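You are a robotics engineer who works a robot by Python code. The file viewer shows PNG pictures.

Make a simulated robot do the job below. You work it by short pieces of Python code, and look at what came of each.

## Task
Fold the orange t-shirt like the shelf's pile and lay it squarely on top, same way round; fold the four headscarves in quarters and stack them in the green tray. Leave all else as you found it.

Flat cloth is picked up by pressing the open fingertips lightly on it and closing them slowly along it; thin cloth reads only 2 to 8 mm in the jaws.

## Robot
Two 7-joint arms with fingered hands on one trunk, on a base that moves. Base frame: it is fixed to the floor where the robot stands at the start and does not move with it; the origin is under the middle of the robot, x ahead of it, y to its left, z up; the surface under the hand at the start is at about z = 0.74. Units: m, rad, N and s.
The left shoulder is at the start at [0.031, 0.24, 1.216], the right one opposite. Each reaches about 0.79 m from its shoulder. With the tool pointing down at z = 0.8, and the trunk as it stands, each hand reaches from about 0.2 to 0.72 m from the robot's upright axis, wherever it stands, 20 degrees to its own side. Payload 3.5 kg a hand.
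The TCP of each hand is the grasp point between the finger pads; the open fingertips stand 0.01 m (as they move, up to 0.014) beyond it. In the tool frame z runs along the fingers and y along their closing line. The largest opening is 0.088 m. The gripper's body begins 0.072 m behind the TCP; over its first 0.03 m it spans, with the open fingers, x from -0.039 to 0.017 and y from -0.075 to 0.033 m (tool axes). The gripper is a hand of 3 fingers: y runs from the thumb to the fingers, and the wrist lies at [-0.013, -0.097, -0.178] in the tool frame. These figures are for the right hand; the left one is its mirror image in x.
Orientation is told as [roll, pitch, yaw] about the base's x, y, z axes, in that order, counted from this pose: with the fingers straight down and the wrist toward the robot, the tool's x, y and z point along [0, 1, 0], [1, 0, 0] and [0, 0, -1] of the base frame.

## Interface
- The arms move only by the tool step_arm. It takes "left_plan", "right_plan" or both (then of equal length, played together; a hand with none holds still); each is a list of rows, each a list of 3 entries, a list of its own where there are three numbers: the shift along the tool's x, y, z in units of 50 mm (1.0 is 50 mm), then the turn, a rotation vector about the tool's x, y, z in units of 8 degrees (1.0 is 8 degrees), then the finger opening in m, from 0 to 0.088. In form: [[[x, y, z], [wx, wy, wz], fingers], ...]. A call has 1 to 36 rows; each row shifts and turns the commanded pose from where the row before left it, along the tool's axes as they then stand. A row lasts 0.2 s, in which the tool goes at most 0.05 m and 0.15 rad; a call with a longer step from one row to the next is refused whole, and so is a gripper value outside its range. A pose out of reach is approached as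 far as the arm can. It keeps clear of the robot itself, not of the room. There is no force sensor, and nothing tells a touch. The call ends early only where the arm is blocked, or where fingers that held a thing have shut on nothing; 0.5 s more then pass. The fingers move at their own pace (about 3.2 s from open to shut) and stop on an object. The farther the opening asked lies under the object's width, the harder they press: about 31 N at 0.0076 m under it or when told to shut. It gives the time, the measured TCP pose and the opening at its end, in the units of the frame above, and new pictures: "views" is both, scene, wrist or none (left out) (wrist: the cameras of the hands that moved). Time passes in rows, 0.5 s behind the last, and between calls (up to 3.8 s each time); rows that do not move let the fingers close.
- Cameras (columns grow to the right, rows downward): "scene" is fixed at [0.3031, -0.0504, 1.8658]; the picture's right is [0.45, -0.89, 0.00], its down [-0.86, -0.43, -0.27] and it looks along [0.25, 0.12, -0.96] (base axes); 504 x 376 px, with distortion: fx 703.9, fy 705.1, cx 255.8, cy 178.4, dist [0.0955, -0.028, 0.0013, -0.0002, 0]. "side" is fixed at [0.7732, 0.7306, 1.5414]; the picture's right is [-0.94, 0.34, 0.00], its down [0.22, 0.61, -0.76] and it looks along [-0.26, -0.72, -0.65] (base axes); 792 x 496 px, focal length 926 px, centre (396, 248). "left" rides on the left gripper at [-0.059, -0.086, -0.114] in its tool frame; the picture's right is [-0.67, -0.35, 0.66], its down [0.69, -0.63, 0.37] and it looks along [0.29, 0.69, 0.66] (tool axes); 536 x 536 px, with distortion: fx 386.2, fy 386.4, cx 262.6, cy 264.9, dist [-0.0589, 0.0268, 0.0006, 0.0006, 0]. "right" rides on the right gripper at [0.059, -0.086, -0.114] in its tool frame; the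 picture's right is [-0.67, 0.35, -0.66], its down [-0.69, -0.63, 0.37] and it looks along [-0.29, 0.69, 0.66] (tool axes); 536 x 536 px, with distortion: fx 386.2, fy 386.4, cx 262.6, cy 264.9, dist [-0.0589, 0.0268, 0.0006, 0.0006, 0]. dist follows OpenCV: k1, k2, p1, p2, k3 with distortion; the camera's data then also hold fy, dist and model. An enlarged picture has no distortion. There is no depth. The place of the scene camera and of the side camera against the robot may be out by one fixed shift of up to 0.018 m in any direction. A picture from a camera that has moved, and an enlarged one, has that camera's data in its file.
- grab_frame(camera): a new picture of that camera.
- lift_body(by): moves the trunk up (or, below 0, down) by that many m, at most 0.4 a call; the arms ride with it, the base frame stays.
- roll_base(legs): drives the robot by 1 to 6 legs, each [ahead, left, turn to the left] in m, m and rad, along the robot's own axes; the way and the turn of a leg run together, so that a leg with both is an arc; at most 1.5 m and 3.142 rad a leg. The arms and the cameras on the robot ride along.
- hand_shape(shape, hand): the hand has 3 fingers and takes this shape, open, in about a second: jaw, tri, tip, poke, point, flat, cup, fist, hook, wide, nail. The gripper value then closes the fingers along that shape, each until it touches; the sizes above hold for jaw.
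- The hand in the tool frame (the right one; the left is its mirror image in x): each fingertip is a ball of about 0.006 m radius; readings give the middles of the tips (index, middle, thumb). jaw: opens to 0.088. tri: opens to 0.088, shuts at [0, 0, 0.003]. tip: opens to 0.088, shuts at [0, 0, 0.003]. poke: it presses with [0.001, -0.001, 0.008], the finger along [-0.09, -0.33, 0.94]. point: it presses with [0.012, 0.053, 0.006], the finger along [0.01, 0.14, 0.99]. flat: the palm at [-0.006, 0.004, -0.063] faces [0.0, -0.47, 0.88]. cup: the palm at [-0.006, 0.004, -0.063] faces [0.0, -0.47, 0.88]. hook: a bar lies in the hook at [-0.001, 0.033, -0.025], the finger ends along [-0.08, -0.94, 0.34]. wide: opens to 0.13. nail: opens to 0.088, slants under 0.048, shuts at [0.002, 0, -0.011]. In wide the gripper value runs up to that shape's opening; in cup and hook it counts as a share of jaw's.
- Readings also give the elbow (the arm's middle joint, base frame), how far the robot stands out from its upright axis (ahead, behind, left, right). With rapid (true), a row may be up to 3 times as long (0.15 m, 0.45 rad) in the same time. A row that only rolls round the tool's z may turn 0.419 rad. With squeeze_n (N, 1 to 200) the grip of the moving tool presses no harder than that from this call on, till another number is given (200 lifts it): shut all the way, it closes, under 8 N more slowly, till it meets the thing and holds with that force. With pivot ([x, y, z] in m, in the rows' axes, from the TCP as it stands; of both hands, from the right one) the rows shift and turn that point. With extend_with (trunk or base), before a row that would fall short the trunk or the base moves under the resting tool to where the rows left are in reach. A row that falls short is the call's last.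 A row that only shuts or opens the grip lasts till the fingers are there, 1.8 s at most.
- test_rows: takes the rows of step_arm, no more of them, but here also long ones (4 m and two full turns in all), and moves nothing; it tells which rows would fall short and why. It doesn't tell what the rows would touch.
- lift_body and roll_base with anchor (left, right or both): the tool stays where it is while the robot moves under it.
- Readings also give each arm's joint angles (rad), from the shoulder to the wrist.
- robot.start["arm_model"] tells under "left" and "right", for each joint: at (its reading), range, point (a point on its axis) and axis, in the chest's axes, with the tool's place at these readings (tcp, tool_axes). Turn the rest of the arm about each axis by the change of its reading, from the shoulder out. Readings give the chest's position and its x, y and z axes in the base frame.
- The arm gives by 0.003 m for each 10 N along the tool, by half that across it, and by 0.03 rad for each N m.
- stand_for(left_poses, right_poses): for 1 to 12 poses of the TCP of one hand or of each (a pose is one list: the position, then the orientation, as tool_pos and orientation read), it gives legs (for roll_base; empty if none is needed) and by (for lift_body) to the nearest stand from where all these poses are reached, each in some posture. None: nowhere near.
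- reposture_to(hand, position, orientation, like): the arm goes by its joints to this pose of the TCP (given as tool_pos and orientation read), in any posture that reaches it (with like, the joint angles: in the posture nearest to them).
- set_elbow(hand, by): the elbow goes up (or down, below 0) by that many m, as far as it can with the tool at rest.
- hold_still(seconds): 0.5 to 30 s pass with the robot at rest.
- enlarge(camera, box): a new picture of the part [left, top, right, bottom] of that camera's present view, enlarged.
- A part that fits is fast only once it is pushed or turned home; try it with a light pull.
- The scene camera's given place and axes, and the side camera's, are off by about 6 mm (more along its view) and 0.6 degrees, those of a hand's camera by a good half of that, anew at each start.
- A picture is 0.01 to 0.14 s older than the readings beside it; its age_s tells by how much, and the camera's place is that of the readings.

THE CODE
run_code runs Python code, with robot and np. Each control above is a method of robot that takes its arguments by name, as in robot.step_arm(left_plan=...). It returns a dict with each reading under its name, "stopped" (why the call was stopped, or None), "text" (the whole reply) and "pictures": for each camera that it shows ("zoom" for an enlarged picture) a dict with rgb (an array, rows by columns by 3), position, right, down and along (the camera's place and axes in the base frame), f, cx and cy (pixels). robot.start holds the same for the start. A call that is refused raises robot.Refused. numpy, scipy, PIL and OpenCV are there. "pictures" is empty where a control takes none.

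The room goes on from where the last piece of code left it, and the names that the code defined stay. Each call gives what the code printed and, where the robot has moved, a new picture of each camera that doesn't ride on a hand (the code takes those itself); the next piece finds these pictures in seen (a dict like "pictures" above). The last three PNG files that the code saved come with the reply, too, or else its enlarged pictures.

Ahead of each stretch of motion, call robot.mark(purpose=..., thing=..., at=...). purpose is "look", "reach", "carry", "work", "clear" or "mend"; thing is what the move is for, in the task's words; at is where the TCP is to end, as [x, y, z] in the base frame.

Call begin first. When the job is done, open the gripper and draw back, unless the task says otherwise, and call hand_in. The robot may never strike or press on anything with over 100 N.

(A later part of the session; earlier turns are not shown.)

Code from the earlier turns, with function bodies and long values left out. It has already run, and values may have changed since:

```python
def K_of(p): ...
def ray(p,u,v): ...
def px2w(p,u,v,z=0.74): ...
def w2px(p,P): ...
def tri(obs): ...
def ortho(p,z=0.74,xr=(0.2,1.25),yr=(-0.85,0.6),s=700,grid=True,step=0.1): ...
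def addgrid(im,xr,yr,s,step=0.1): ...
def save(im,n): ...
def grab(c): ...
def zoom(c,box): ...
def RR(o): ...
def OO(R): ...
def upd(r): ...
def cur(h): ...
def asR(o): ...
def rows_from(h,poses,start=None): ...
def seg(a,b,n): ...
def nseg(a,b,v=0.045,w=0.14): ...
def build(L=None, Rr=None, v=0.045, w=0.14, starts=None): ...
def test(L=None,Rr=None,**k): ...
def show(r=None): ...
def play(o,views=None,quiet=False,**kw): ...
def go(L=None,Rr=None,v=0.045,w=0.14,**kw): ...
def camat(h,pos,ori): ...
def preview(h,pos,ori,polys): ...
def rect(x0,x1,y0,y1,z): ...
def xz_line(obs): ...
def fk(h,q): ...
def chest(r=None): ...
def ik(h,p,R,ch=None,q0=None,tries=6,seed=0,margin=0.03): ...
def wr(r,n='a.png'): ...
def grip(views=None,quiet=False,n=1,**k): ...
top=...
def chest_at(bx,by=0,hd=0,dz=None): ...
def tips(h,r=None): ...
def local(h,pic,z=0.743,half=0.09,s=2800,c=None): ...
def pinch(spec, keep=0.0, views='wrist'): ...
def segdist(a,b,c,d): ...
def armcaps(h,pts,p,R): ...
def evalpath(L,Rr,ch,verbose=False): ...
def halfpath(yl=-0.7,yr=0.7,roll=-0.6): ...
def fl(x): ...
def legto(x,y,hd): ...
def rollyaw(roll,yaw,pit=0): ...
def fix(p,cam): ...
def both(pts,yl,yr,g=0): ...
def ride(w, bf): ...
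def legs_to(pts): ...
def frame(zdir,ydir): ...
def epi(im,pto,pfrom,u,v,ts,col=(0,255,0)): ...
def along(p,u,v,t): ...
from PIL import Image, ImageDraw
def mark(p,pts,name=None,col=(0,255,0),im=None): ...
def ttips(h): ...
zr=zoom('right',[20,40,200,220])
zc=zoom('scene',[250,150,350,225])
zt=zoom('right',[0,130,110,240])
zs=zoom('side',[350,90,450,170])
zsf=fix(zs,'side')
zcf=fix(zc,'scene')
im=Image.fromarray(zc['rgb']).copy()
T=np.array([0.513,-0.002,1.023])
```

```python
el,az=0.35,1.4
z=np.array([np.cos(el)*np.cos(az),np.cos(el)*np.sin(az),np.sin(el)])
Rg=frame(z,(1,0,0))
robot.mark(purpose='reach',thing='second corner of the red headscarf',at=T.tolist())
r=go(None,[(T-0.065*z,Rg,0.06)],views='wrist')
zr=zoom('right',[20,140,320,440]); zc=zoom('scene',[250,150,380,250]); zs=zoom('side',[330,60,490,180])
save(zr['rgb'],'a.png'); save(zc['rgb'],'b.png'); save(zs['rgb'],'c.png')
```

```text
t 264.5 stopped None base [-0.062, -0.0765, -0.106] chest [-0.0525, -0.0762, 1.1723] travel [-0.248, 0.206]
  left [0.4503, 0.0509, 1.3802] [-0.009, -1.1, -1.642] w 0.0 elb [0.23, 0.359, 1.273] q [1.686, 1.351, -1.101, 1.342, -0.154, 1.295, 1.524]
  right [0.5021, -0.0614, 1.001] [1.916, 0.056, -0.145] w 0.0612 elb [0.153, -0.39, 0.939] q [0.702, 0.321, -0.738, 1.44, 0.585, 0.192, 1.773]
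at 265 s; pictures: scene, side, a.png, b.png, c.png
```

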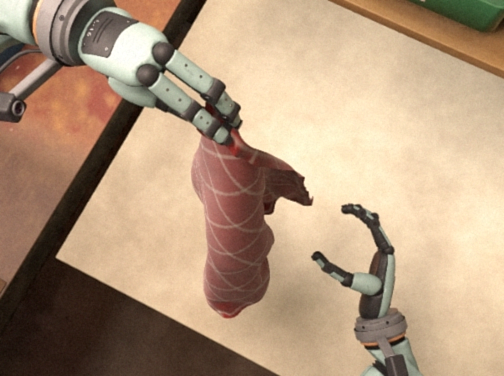

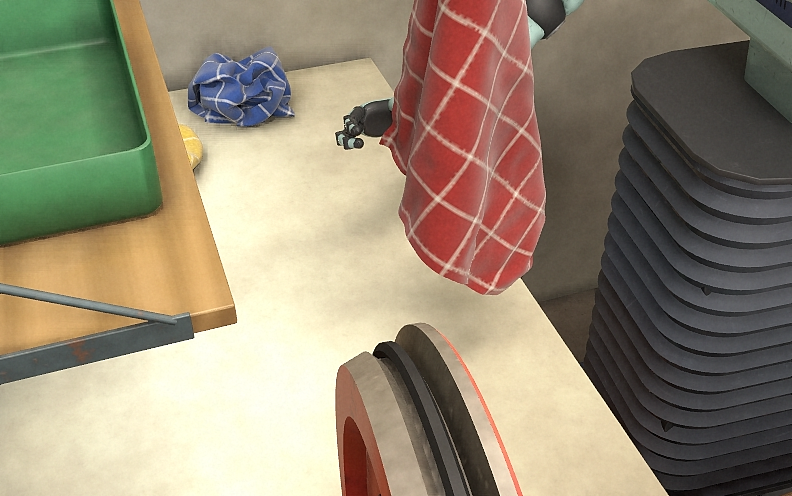

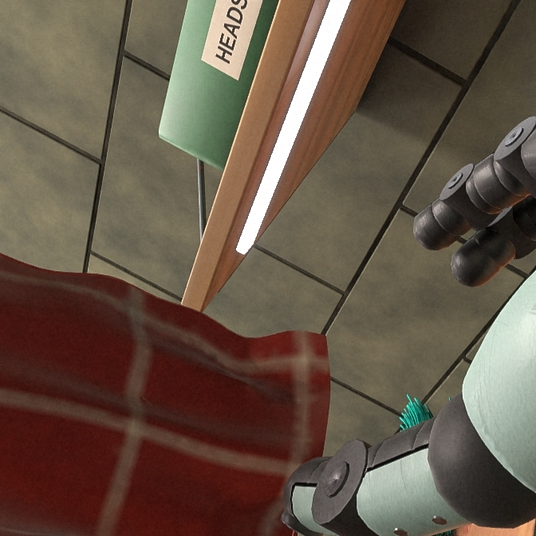

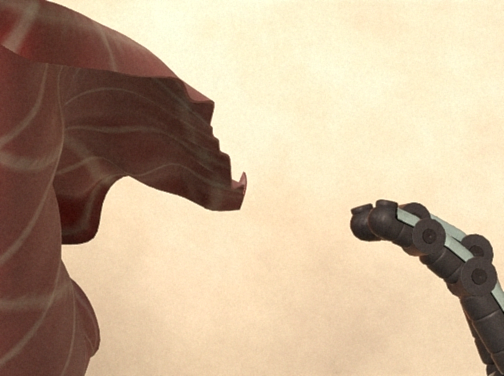

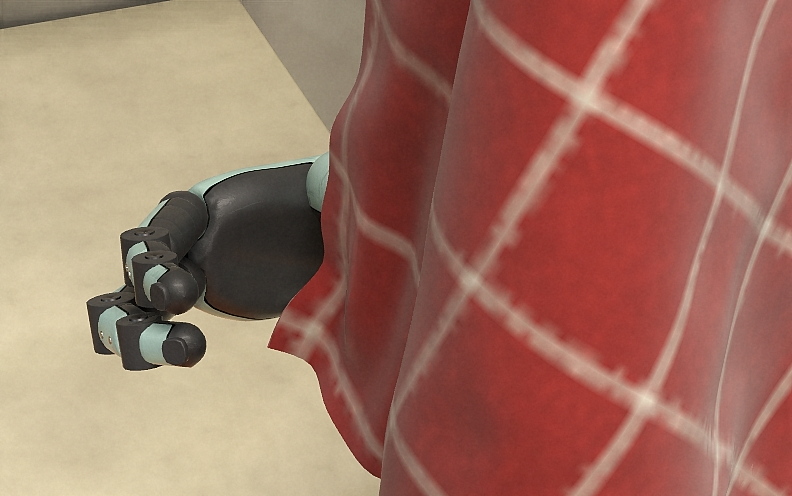

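```python
zsf=fix(zs,'side'); zcf=fix(zc,'scene')
tp=tips('right'); print(tp)
print('side',w2px(zsf,tp),'scene',w2px(zcf,tp),'wrist',w2px(zr,tp))
print('idx',tri([(zsf,180,289),(zcf,384,224)]),'mid',tri([(zsf,186,344),(zcf,366,226)]))
print('tip',tri([(zr,326,335),(zsf,268,347),(zcf,245,172)]),tri([(zsf,268,347),(zcf,245,172)]),tri([(zr,326,335),(zsf,268,347)]),tri([(zr,326,335),(zcf,245,172)]))
print('cross',tri([(zr,304,357),(zsf,314,330)]))
P=tri([(zr,326,335),(zsf,268,347),(zcf,245,172)])[0]
p,R,_=cur('right'); print('tool',(P-p)@R)
```

```text
[[ 0.5372 -0.0647  1.0053]
 [ 0.5373 -0.0602  0.9915]
 [ 0.4658 -0.0535  1.0039]]
side [[190.3601 288.7704]
 [196.9133 343.4139]
 [467.3008 264.314 ]] scene [[364.5203 219.2456]
 [347.423  222.6269]
 [241.2297 394.7469]] wrist [[438.1225 237.6486]
 [475.5757 273.3941]
 [329.4554 501.5338]]
idx (array([ 0.5388, -0.0709,  1.002 ]), array([0.0008, 0.0008])) mid (array([ 0.5392, -0.0659,  0.9883]), array([0.0008, 0.0008]))
tip (array([ 0.5305, -0.0205,  1.0164]), array([0.0027, 0.0022, 0.0022])) (array([ 0.5313, -0.0223,  1.0131]), array([0.0005, 0.0005])) (array([ 0.5331, -0.0145,  1.018 ]), array([0.0003, 0.0003])) (array([ 0.529 , -0.0217,  1.0184]), array([0.0017, 0.0017]))
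cross (array([ 0.5215, -0.0148,  1.0205]), array([0.0001, 0.0001]))
tool [0.0005 0.0213 0.0476]
at 265 s; pictures: none, as the robot has not moved
```

```python
T=np.array([0.515,-0.002,1.027])
r=go(None,[(T,Rg,0.05,0.025)])
r=grip(right=0.0,n=2,views='wrist')
print(ttips('right'))
zr=zoom('right',[100,180,400,480]); zc=zoom('scene',[250,150,380,250])
save(zr['rgb'],'a.png'); save(zc['rgb'],'b.png')
```

```text
t 265.7 stopped None base [-0.062, -0.0765, -0.106] chest [-0.0523, -0.0759, 1.1723] travel [-0.248, 0.206]
  left [0.4505, 0.0508, 1.3801] [-0.009, -1.1, -1.642] w 0.0 elb [0.23, 0.358, 1.273] q [1.688, 1.351, -1.103, 1.344, -0.154, 1.295, 1.524]
  right [0.5155, -0.0017, 1.0274] [1.929, 0.054, -0.154] w 0.0483 elb [0.167, -0.33, 0.94] q [0.759, 0.122, -0.663, 1.342, 0.576, 0.103, 1.703]
t 268.7 stopped None base [-0.062, -0.0765, -0.106] chest [-0.0523, -0.0757, 1.1723] travel [-0.248, 0.206]
  left [0.4505, 0.0512, 1.38] [-0.01, -1.1, -1.644] w 0.0 elb [0.23, 0.358, 1.273] q [1.686, 1.351, -1.103, 1.342, -0.154, 1.297, 1.524]
  right [0.5154, -0.0015, 1.0272] [1.927, 0.054, -0.154] w 0.0 elb [0.167, -0.33, 0.94] q [0.757, 0.122, -0.663, 1.342, 0.576, 0.103, 1.703]
[[ 0.0045 -0.      0.0026]
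 [-0.0106  0.0029  0.0043]
 [-0.0014 -0.004   0.0035]]
at 270 s; pictures: scene, side, a.png, b.png
```

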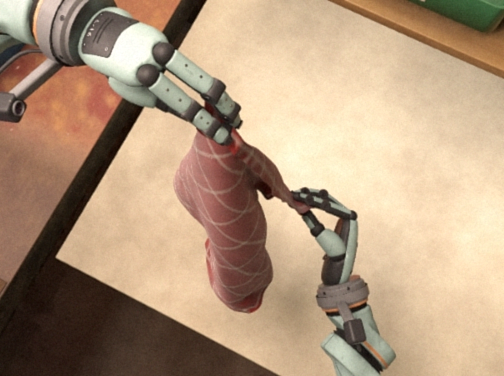

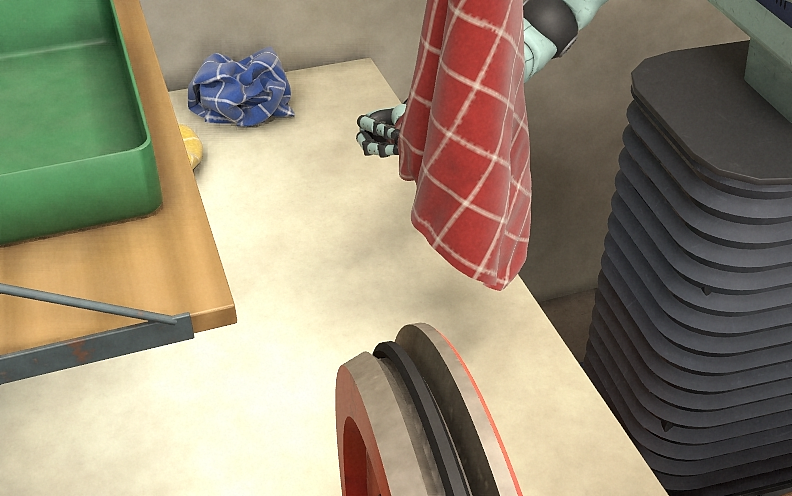

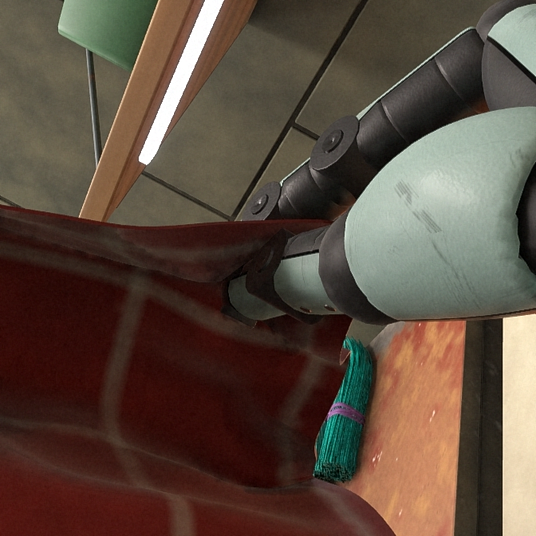

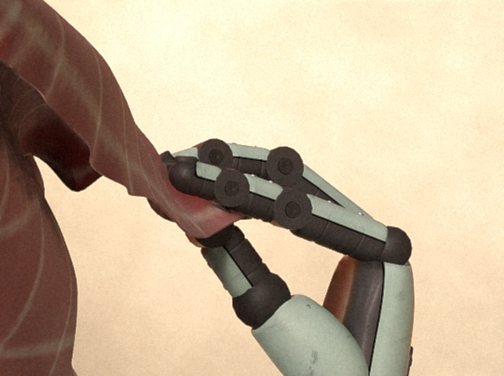

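```python
LoF=asR((0,-1.05,-1.0)); RoF=asR((0,-1.05,0.6))
L=[((0.41,0.11,1.30),asR((0,-1.08,-1.3)),0.0),((0.36,0.125,1.19),LoF,0.0)]
Rm=frame((0.45,0.88,-0.1),(0.7,-0.2,0.7))
Rr=[((0.45,-0.15,1.09),Rm,0.0),((0.36,-0.23,1.19),RoF,0.0)]
test(L,Rr); print(evalpath(L,Rr,chest(),True))
robot.mark(purpose='work',thing='red headscarf: spread it between the hands',at=[0.36,-0.23,1.19])
r=go(L,Rr,v=0.03,w=0.13,views='wrist')
print(ttips('left'),ttips('right'))
save(r['pictures']['left']['rgb'],'a.png'); save(r['pictures']['right']['rgb'],'b.png')
```

```text
right hand would fall short: row 15 (row 15: joint 4 at its end (1 is at the shoulder); short by 0.01 m and 0.052 rad; another posture of the arm reaches the last pose; with extend_with the robot looks for a place from which the rows are in reach)
left fingertips at the last pose, as now bent (base frame): [[0.357, 0.117, 1.19], [0.369, 0.126, 1.187], [0.36, 0.123, 1.188]]
right fingertips at the last pose, as now bent (base frame): [[0.359, -0.225, 1.189], [0.368, -0.236, 1.19], [0.361, -0.232, 1.185]]
(np.float64(0.0), np.float64(0.0), np.float64(0.287)) [0.11 0.43 1.27] [ 0.1  -0.44  0.92] [ 1.35  1.82 -1.04  1.89  0.24  0.88  1.28] [ 0.49  0.46 -0.44  1.98  0.24 -0.15  1.31]
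(np.float64(0.0), np.float64(0.011), np.float64(0.305)) [0.03 0.43 1.3 ] [ 0.1  -0.51  0.97] [ 1.18  2.13 -1.29  2.37  0.9   0.74  0.44] [ 0.55  0.68 -0.    2.48  1.06 -1.02  0.62]
[(np.float64(0.0), np.float64(0.0), np.float64(0.287)), (np.float64(0.0), np.float64(0.011), np.float64(0.305))]
t 275.6 stopped None base [-0.062, -0.0765, -0.106] chest [-0.0539, -0.0766, 1.1715] travel [-0.248, 0.206]
  left [0.3592, 0.1233, 1.1911] [0.0, -1.045, -1.002] w 0.0 elb [0.022, 0.432, 1.295] q [1.218, 2.133, -1.302, 2.367, 0.894, 0.719, 0.471]
  right [0.3658, -0.2257, 1.184] [0.107, -1.059, 0.524] w 0.0 elb [0.081, -0.583, 1.0669] q [0.616, 1.114, -0.272, 2.513, 0.546, -0.724, 1.241]
[[-0.0062  0.003   0.0033]
 [ 0.0091 -0.0022  0.0032]
 [ 0.0002 -0.0004  0.0022]] [[ 0.0045 -0.      0.0026]
 [-0.0103  0.001   0.0044]
 [-0.002  -0.0023  0.0036]]
at 276 s; pictures: scene, side, a.png, b.png
```

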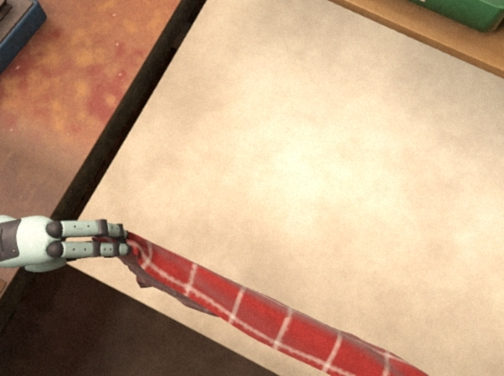

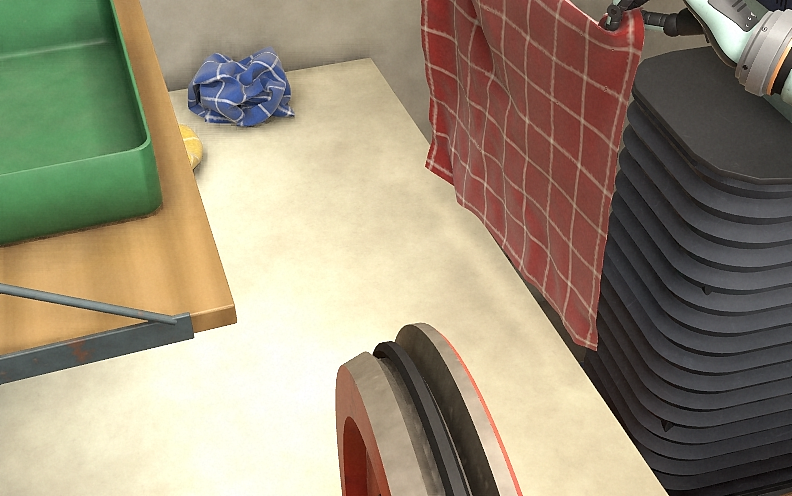

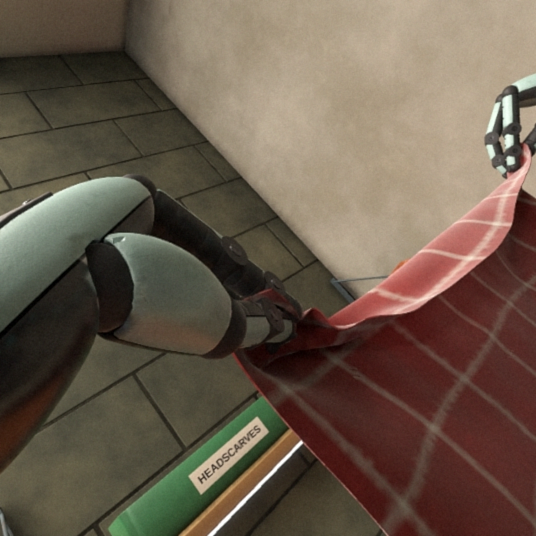

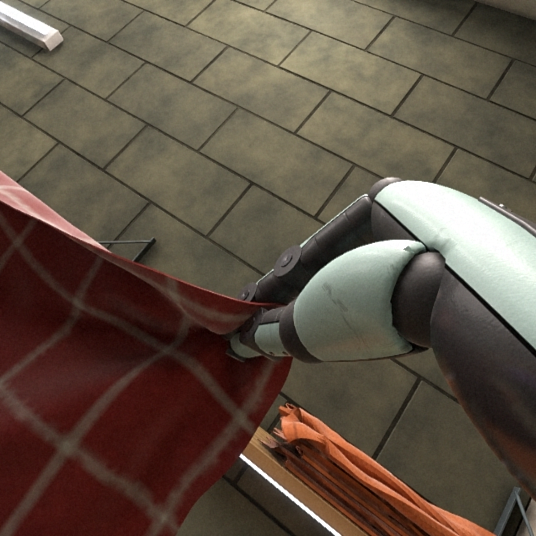

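```python
ps=grab('side'); pc=grab('scene')
zs=zoom('side',[380,0,700,380]); zc=zoom('scene',[80,190,330,376])
save(zs['rgb'],'a.png'); save(zc['rgb'],'b.png'); save(ps['rgb'],'c.png')
```

```text
at 278 s; pictures: a.png, b.png, c.png
```

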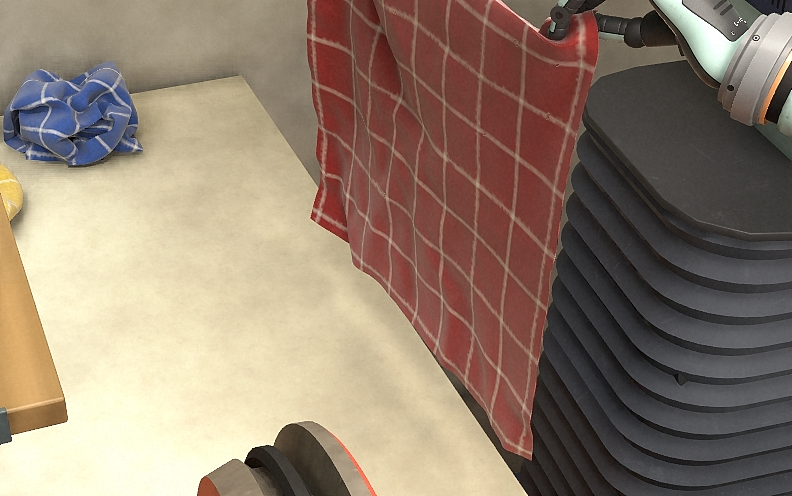

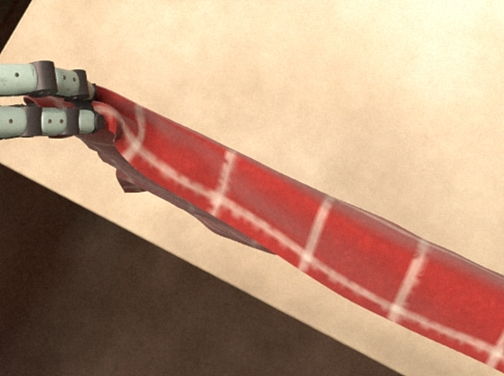

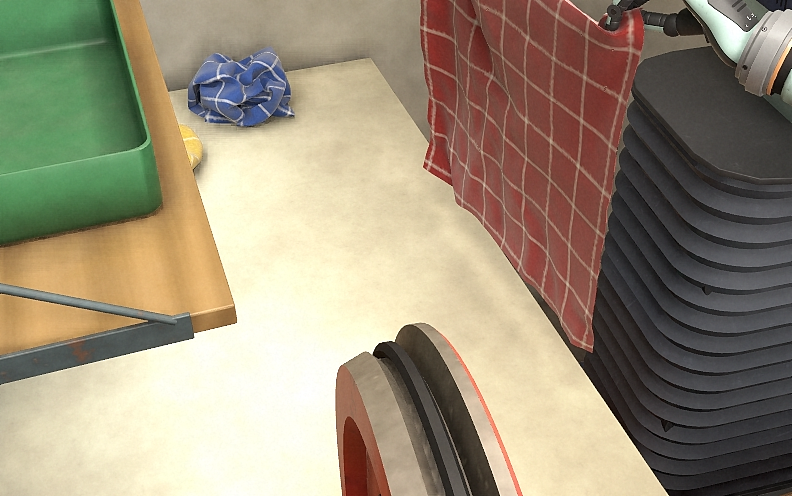

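```python
zsf=fix(zs,'side'); zcf=fix(zc,'scene')
pts=[px2w(zcf,u,v,1.175) for u,v in [(131,152),(218,199),(308,257),(398,308),(497,353)]]
print(np.round(pts,3), np.round(np.linalg.norm(np.diff(pts,axis=0),axis=1),4))
print('D',tri([(zsf,532,460),(zcf,125,192)]))
def onx(p,u,v,x):
    o=np.array(p['position']); d=along(p,u,v,1.0)-o; return o+d*(x-o[0])/d[0]
def ony(p,u,v,y):
    o=np.array(p['position']); d=along(p,u,v,1.0)-o; return o+d*(y-o[1])/d[1]
for x in (0.34,0.36,0.38): print(x,np.round(onx(zsf,310,217,x),3),np.round(onx(zsf,532,460,x),3))
print(cur('left')[0],cur('right')[0])
Pl=cur('left')[0]
# drape path check
yl,yr=0.135,-0.232
def two(x,z,yl=yl,yr=yr,Lo=None,Ro=None): return ((x,yl,z),LoF if Lo is None else Lo,0.0),((x,yr,z),RoF if Ro is None else Ro,0.0)
W=[two(0.375,1.14),two(0.48,1.03),two(0.64,0.93)]
L=[w[0] for w in W]; Rr=[w[1] for w in W]
test(L,Rr); evalpath(L,Rr,chest(),True)
W2=W+[two(0.50,0.87),two(0.385,0.765)]
L=[w[0] for w in W2]; Rr=[w[1] for w in W2]
evalpath(L,Rr,chest(),True)
```

```text
[[ 0.351  0.088  1.175]
 [ 0.35   0.039  1.175]
 [ 0.345 -0.012  1.175]
 [ 0.343 -0.061  1.175]
 [ 0.346 -0.112  1.175]] [0.0487 0.0517 0.0489 0.0506]
D (array([0.3502, 0.153 , 0.8152]), array([0.0014, 0.0014]))
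0.34 [ 0.34  -0.378  0.703] [0.34  0.137 0.796]
0.36 [ 0.36  -0.328  0.741] [0.36  0.164 0.83 ]
0.38 [ 0.38  -0.278  0.779] [0.38  0.19  0.863]
[0.3592 0.1233 1.1911] [ 0.3658 -0.2257  1.184 ]
every row is in reach
left fingertips at the last pose, as now bent (base frame): [[0.639, 0.129, 0.932], [0.65, 0.14, 0.928], [0.643, 0.135, 0.93]]
right fingertips at the last pose, as now bent (base frame): [[0.64, -0.228, 0.929], [0.65, -0.239, 0.93], [0.643, -0.234, 0.927]]
(np.float64(0.0), np.float64(0.0), np.float64(0.317)) [0.05 0.44 1.28] [ 0.06 -0.58  1.04] [ 1.16  2.02 -1.42  2.28  0.85  0.83  0.3 ] [ 0.5   1.06 -0.32  2.47  0.39 -0.61  1.13]
(np.float64(0.0), np.float64(0.0), np.float64(0.317)) [0.17 0.42 1.19] [ 0.09 -0.53  0.99] [ 1.11  1.55 -1.52  1.79  0.74  0.95  0.22] [ 0.55  0.82 -0.53  1.96  0.12 -0.19  0.9 ]
(np.float64(0.0), np.float64(0.0), np.float64(0.317)) [0.29 0.24 1.05] [ 0.21 -0.42  1.  ] [ 1.15  0.66 -1.66  0.22  0.34  1.55  0.57] [ 0.94  0.45 -0.69  0.86 -0.08  0.5   0.68]
(np.float64(0.0), np.float64(0.0), np.float64(0.317)) [0.05 0.44 1.28] [ 0.06 -0.58  1.04] [ 1.16  2.02 -1.42  2.28  0.85  0.83  0.3 ] [ 0.5   1.06 -0.32  2.47  0.39 -0.61  1.13]
(np.float64(0.0), np.float64(0.0), np.float64(0.317)) [0.17 0.42 1.19] [ 0.09 -0.53  0.99] [ 1.11  1.55 -1.52  1.79  0.74  0.95  0.22] [ 0.55  0.82 -0.53  1.96  0.12 -0.19  0.9 ]
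(np.float64(0.0), np.float64(0.0), np.float64(0.317)) [0.29 0.24 1.05] [ 0.21 -0.42  1.  ] [ 1.15  0.66 -1.66  0.22  0.34  1.55  0.57] [ 0.94  0.45 -0.69  0.86 -0.08  0.5   0.68]
(np.float64(0.0), np.float64(0.0), np.float64(0.317)) [0.21 0.37 1.08] [ 0.08 -0.46  0.92] [ 0.91  1.14 -1.57  1.28  0.58  1.25  0.07] [ 0.44  0.54 -0.56  1.47 -0.08  0.31  0.55]
(np.float64(0.0), np.float64(0.0), np.float64(0.317)) [0.17 0.38 1.02] [-0.02 -0.44  0.89] [ 0.62  1.05 -1.56  1.28  0.48  1.42 -0.25] [ 0.11  0.45 -0.53  1.45 -0.22  0.61  0.3 ]
at 278 s; pictures: scene, side
```

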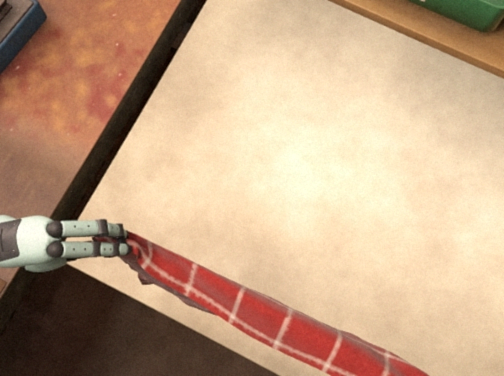

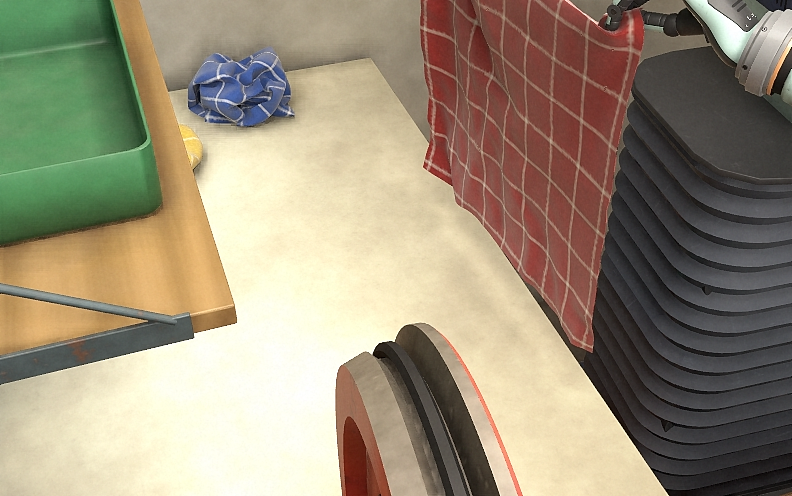

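```python
yl,yr=0.112,-0.255
LoF=asR((0,-1.0,-0.8)); RoF=asR((0,-1.0,0.6))
def two(x,z,yl,yr,Lo=None,Ro=None): return ((x,yl,z),LoF if Lo is None else Lo,0.0),((x,yr,z),RoF if Ro is None else Ro,0.0)
W=[two(0.36,1.135,yl,yr),two(0.47,1.025,yl,yr),two(0.615,0.93,yl,yr)]
L=[w[0] for w in W]; Rr=[w[1] for w in W]
test(L,Rr)
robot.mark(purpose='work',thing='red headscarf: lay its lower half flat',at=[0.615,yr,0.93])
r=go(L,Rr,v=0.025,views='wrist')
print(ttips('left'),ttips('right'))
save(r['pictures']['left']['rgb'],'a.png'); save(r['pictures']['right']['rgb'],'b.png')
```

```text
every row is in reach
left fingertips at the last pose, as now bent (base frame): [[0.616, 0.105, 0.931], [0.625, 0.118, 0.928], [0.618, 0.112, 0.93]]
right fingertips at the last pose, as now bent (base frame): [[0.614, -0.251, 0.929], [0.624, -0.262, 0.93], [0.617, -0.257, 0.927]]
t 282.3 stopped None base [-0.062, -0.0765, -0.106] chest [-0.0504, -0.0767, 1.1715] travel [-0.248, 0.206]
  left [0.6177, 0.1107, 0.9296] [0.004, -1.009, -0.801] w 0.0 elb [0.238, 0.344, 1.077] q [0.949, 1.023, -1.211, 1.162, 0.606, 0.756, 0.358]
  right [0.6162, -0.2555, 0.9287] [-0.003, -1.002, 0.602] w 0.0 elb [0.184, -0.464, 1.008] q [0.887, 0.625, -0.799, 1.098, 0.168, 0.372, 0.618]
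[[-0.0061  0.0033  0.0043]
 [ 0.0091 -0.0022  0.0032]
 [ 0.0002 -0.0004  0.0022]] [[ 0.0062  0.0001  0.0026]
 [-0.0103  0.001   0.0044]
 [-0.002  -0.0023  0.0036]]
at 283 s; pictures: scene, side, a.png, b.png
```

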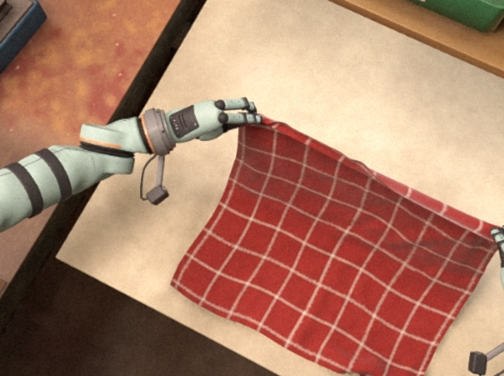

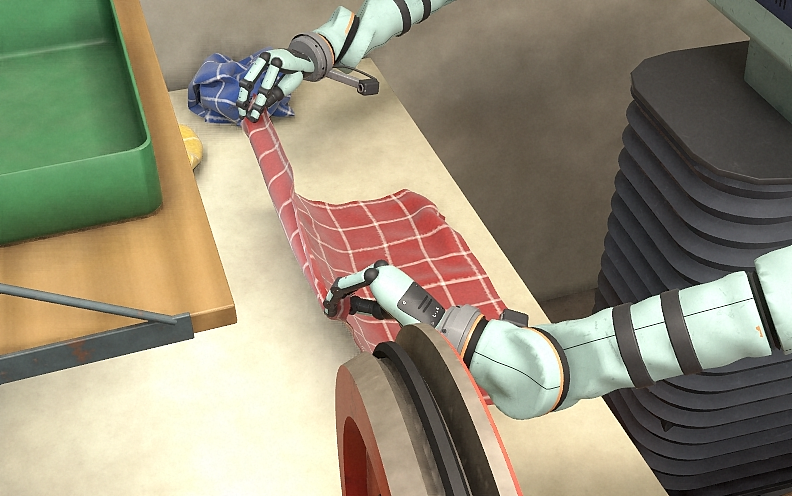

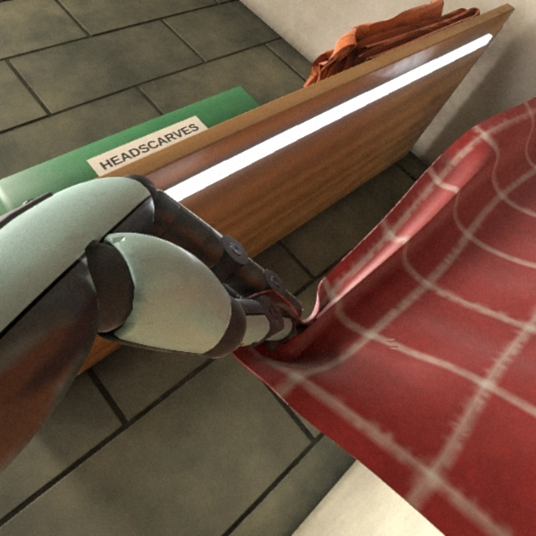

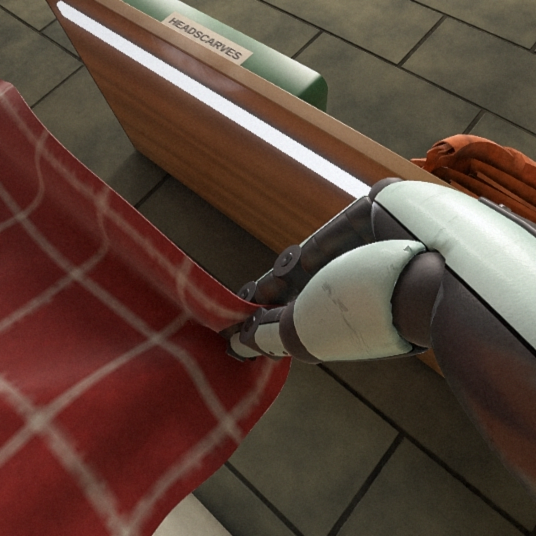

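```python
top('a.png',0.744,(0.3,0.75),(-0.35,0.2),1600)
zs=zoom('side',[270,150,530,330]); save(zs['rgb'],'b.png')
zsf=fix(zs,'side')
o=ortho(zsf,0.744,(0.3,0.75),(-0.35,0.2),1600); save(o,'c.png')
```

```text
at 283 s; pictures: a.png, b.png, c.png
```

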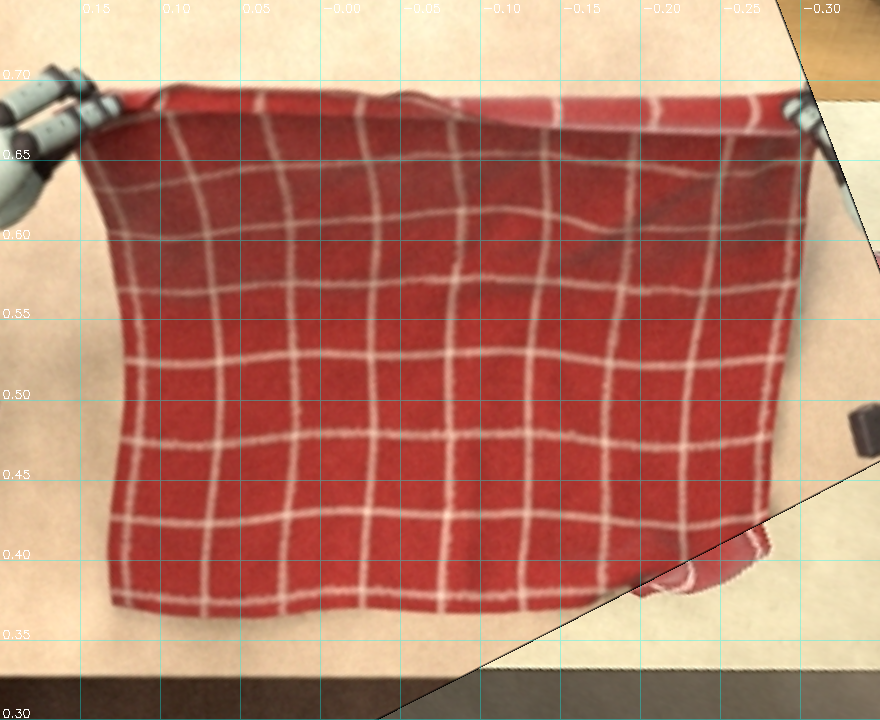

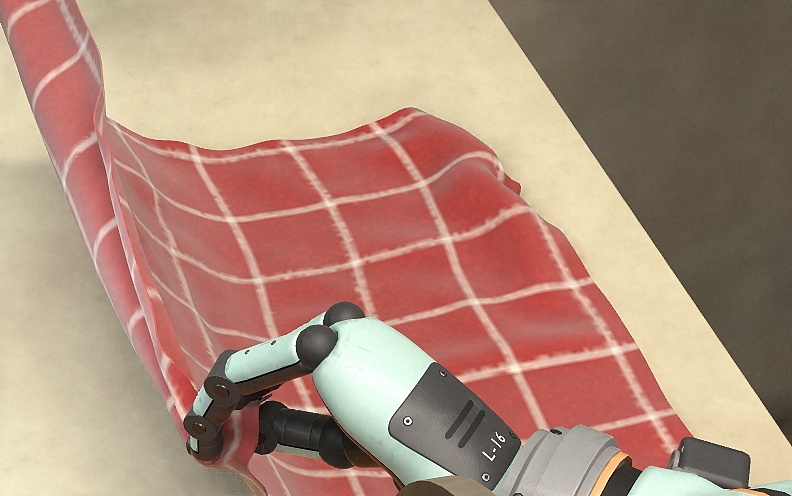

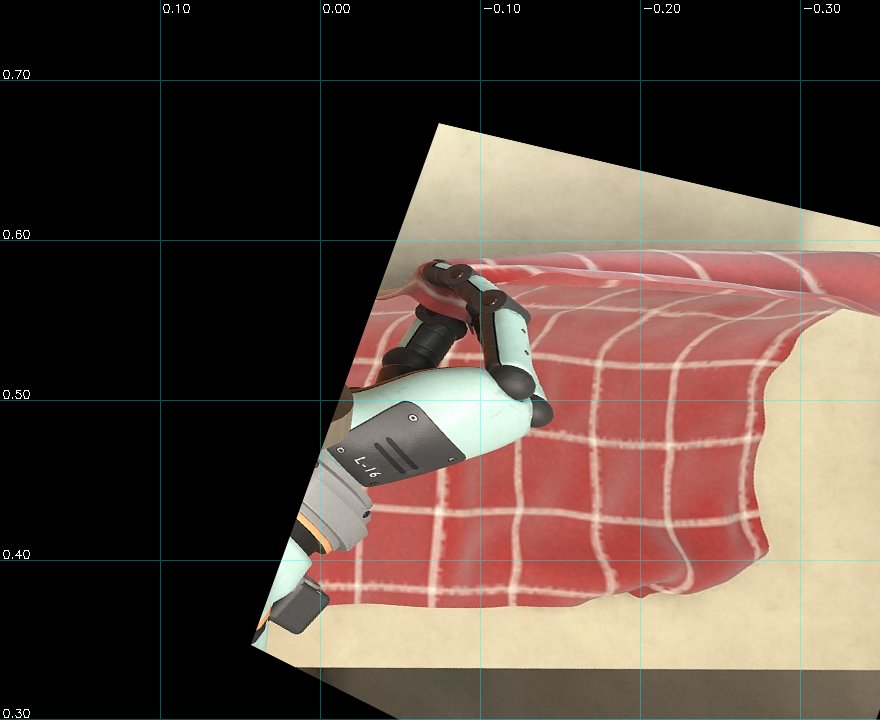

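```python
robot.mark(purpose='work',thing='red headscarf: drag it flat',at=[0.695,-0.255,0.93])
lg=legto(0.018,-0.0765,-0.106); print(lg)
r=robot.roll_base(legs=[lg] if np.ndim(lg)==1 else lg); upd(r); show()
top('a.png',0.744,(0.3,0.75),(-0.35,0.2),1600)
zs=zoom('side',[210,150,470,330]); save(zs['rgb'],'b.png')
```

```text
[0.07955098066807172, 0.008464128705784175, 0.0]
t 284.4 stopped None base [0.0179, -0.0749, -0.101] chest [0.0288, -0.0757, 1.1715] travel [-0.248, 0.207]
  left [0.697, 0.1119, 0.9303] [0.005, -1.007, -0.799] w 0.0 elb [0.317, 0.346, 1.077] q [0.946, 1.025, -1.206, 1.168, 0.611, 0.749, 0.354]
  right [0.6953, -0.2547, 0.9295] [-0.005, -1.002, 0.602] w 0.0 elb [0.264, -0.463, 1.008] q [0.883, 0.627, -0.798, 1.105, 0.169, 0.365, 0.616]
at 285 s; pictures: scene, side, a.png, b.png
```

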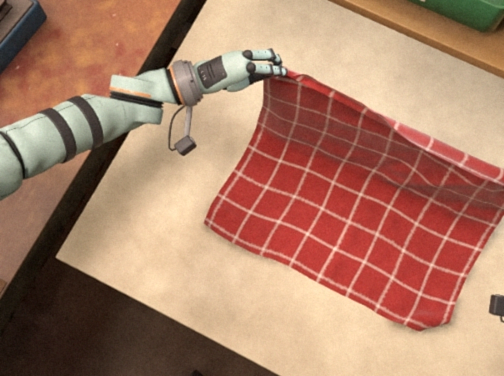

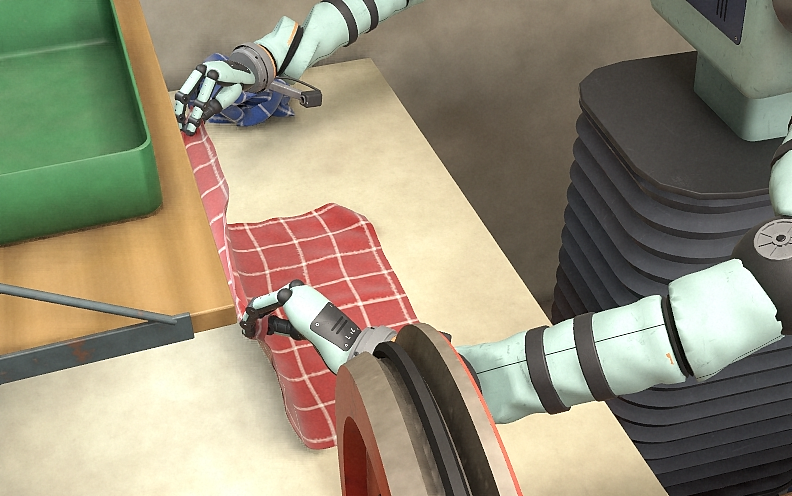

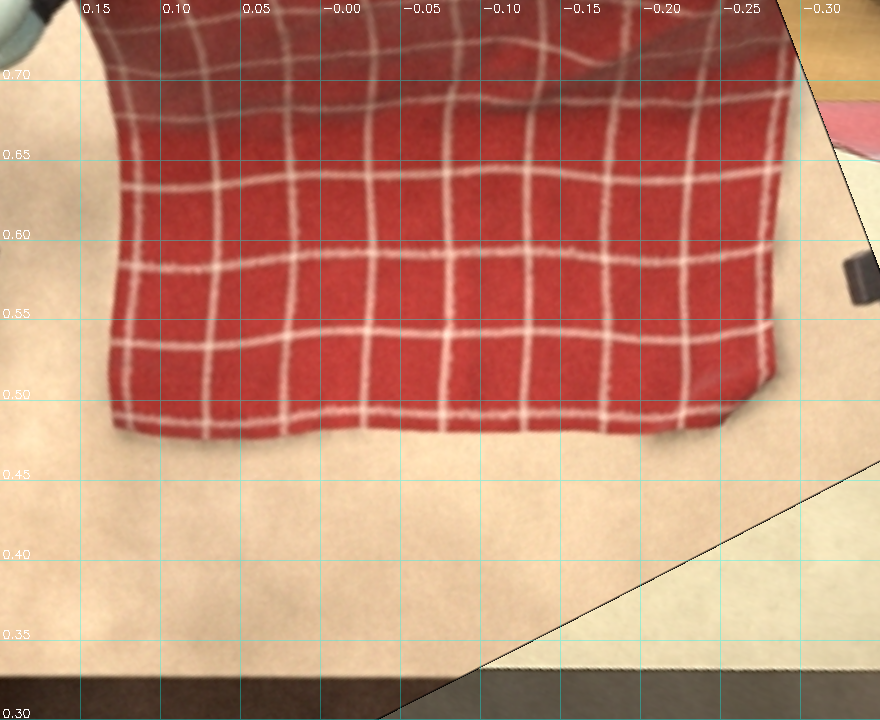

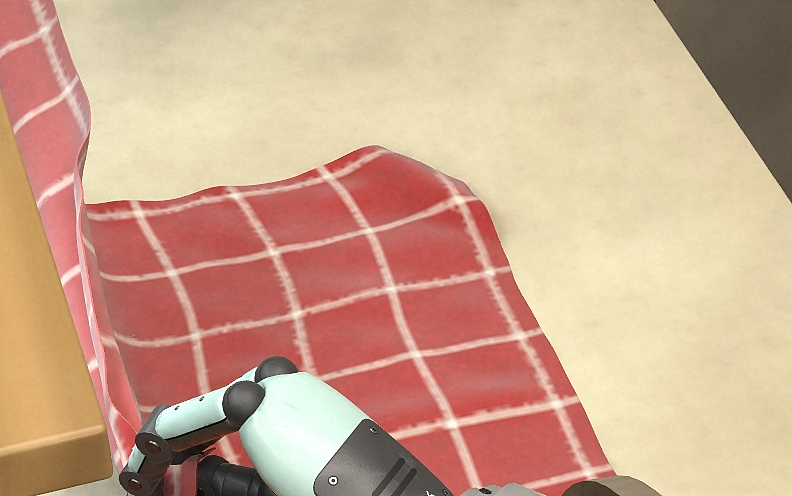

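```python
yl,yr=0.113,-0.256
def two2(xl,xr,z,pit,yawl=-0.8,yawr=0.6): return ((xl,yl,z),asR((0,pit,yawl)),0.0),((xr,yr,z),asR((0,pit,yawr)),0.0)
W=[two2(0.62,0.625,0.91,-0.95),two2(0.55,0.558,0.853,-0.85),two2(0.515,0.523,0.79,-0.75)]
L=[w[0] for w in W]; Rr=[w[1] for w in W]
test(L,Rr)
robot.mark(purpose='work',thing='red headscarf: fold it in half',at=[0.51,yr,0.765])
r=go(L,Rr,v=0.025,views='wrist')
top('a.png',0.744,(0.3,0.75),(-0.35,0.2),1600)
save(np.hstack([r['pictures']['left']['rgb'],r['pictures']['right']['rgb']]),'b.png')
```

```text
every row is in reach
left fingertips at the last pose, as now bent (base frame): [[0.515, 0.104, 0.79], [0.523, 0.119, 0.786], [0.517, 0.112, 0.788]]
right fingertips at the last pose, as now bent (base frame): [[0.521, -0.25, 0.788], [0.531, -0.262, 0.788], [0.524, -0.257, 0.787]]
t 287.9 stopped None base [0.0177, -0.0749, -0.101] chest [0.0262, -0.0756, 1.171] travel [-0.248, 0.207]
  left [0.5136, 0.1101, 0.7902] [0.0, -0.754, -0.799] w 0.0 elb [0.209, 0.401, 1.029] q [0.421, 1.124, -1.031, 1.66, 0.834, 0.494, -0.105]
  right [0.5215, -0.2546, 0.7904] [0.003, -0.754, 0.597] w 0.0 elb [0.127, -0.504, 0.942] q [0.372, 0.717, -0.721, 1.595, 0.155, 0.082, 0.515]
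at 288 s; pictures: scene, side, a.png, b.png
```

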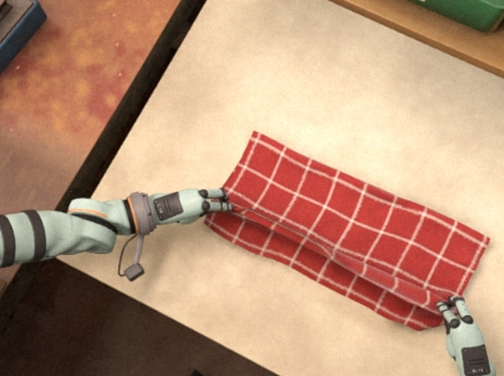

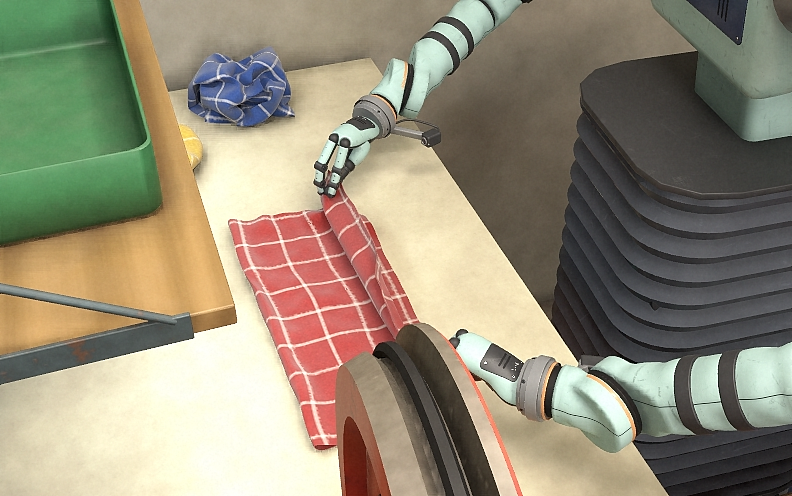

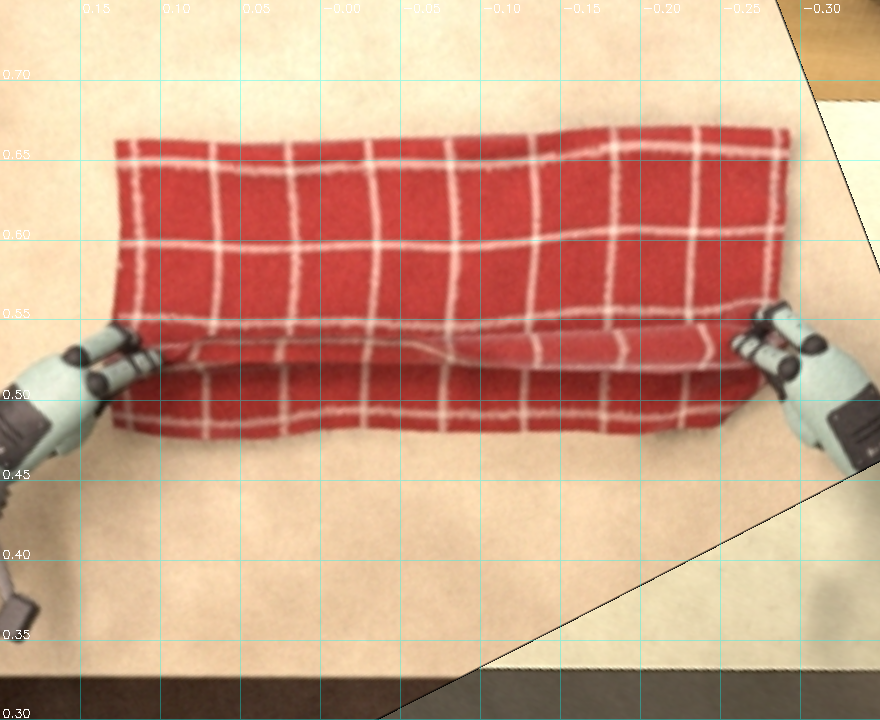

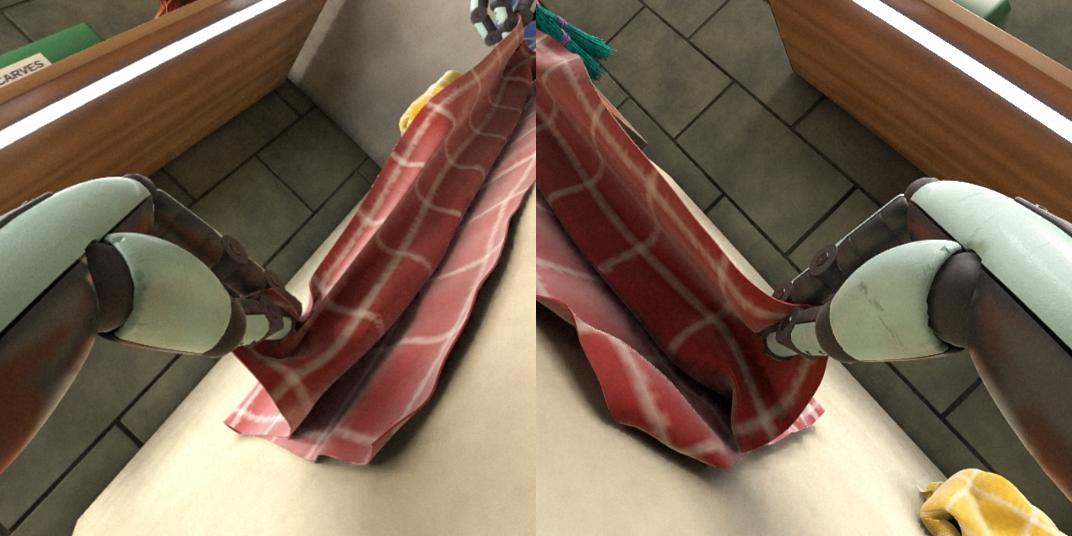

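```python
W=[two2(0.66,0.665,0.94,-0.95),two2(0.70,0.705,0.925,-0.98),two2(0.685,0.69,0.915,-0.98),two2(0.555,0.561,0.795,-0.8),two2(0.522,0.529,0.772,-0.75)]
L=[w[0] for w in W]; Rr=[w[1] for w in W]
test(L,Rr)
robot.mark(purpose='mend',thing='red headscarf: lay the half fold true',at=[0.52,yr,0.77])
r=go(L,Rr,v=0.028,views='wrist')
top('a.png',0.744,(0.3,0.75),(-0.35,0.2),1600)
save(np.hstack([r['pictures']['left']['rgb'],r['pictures']['right']['rgb']]),'b.png')
```

```text
every row is in reach
left fingertips at the last pose, as now bent (base frame): [[0.523, 0.107, 0.771], [0.532, 0.12, 0.768], [0.525, 0.114, 0.771]]
right fingertips at the last pose, as now bent (base frame): [[0.529, -0.251, 0.771], [0.539, -0.263, 0.771], [0.533, -0.258, 0.769]]
t 292.4 stopped None base [0.0177, -0.0749, -0.101] chest [0.0257, -0.0756, 1.1721] travel [-0.248, 0.207]
  left [0.522, 0.1128, 0.7718] [0.0, -0.756, -0.801] w 0.0 elb [0.218, 0.391, 1.02] q [0.454, 1.075, -1.075, 1.553, 0.749, 0.55, -0.047]
  right [0.5287, -0.2552, 0.7714] [-0.002, -0.749, 0.597] w 0.0 elb [0.135, -0.494, 0.939] q [0.396, 0.681, -0.747, 1.494, 0.175, 0.145, 0.452]
at 292 s; pictures: scene, side, a.png, b.png
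```

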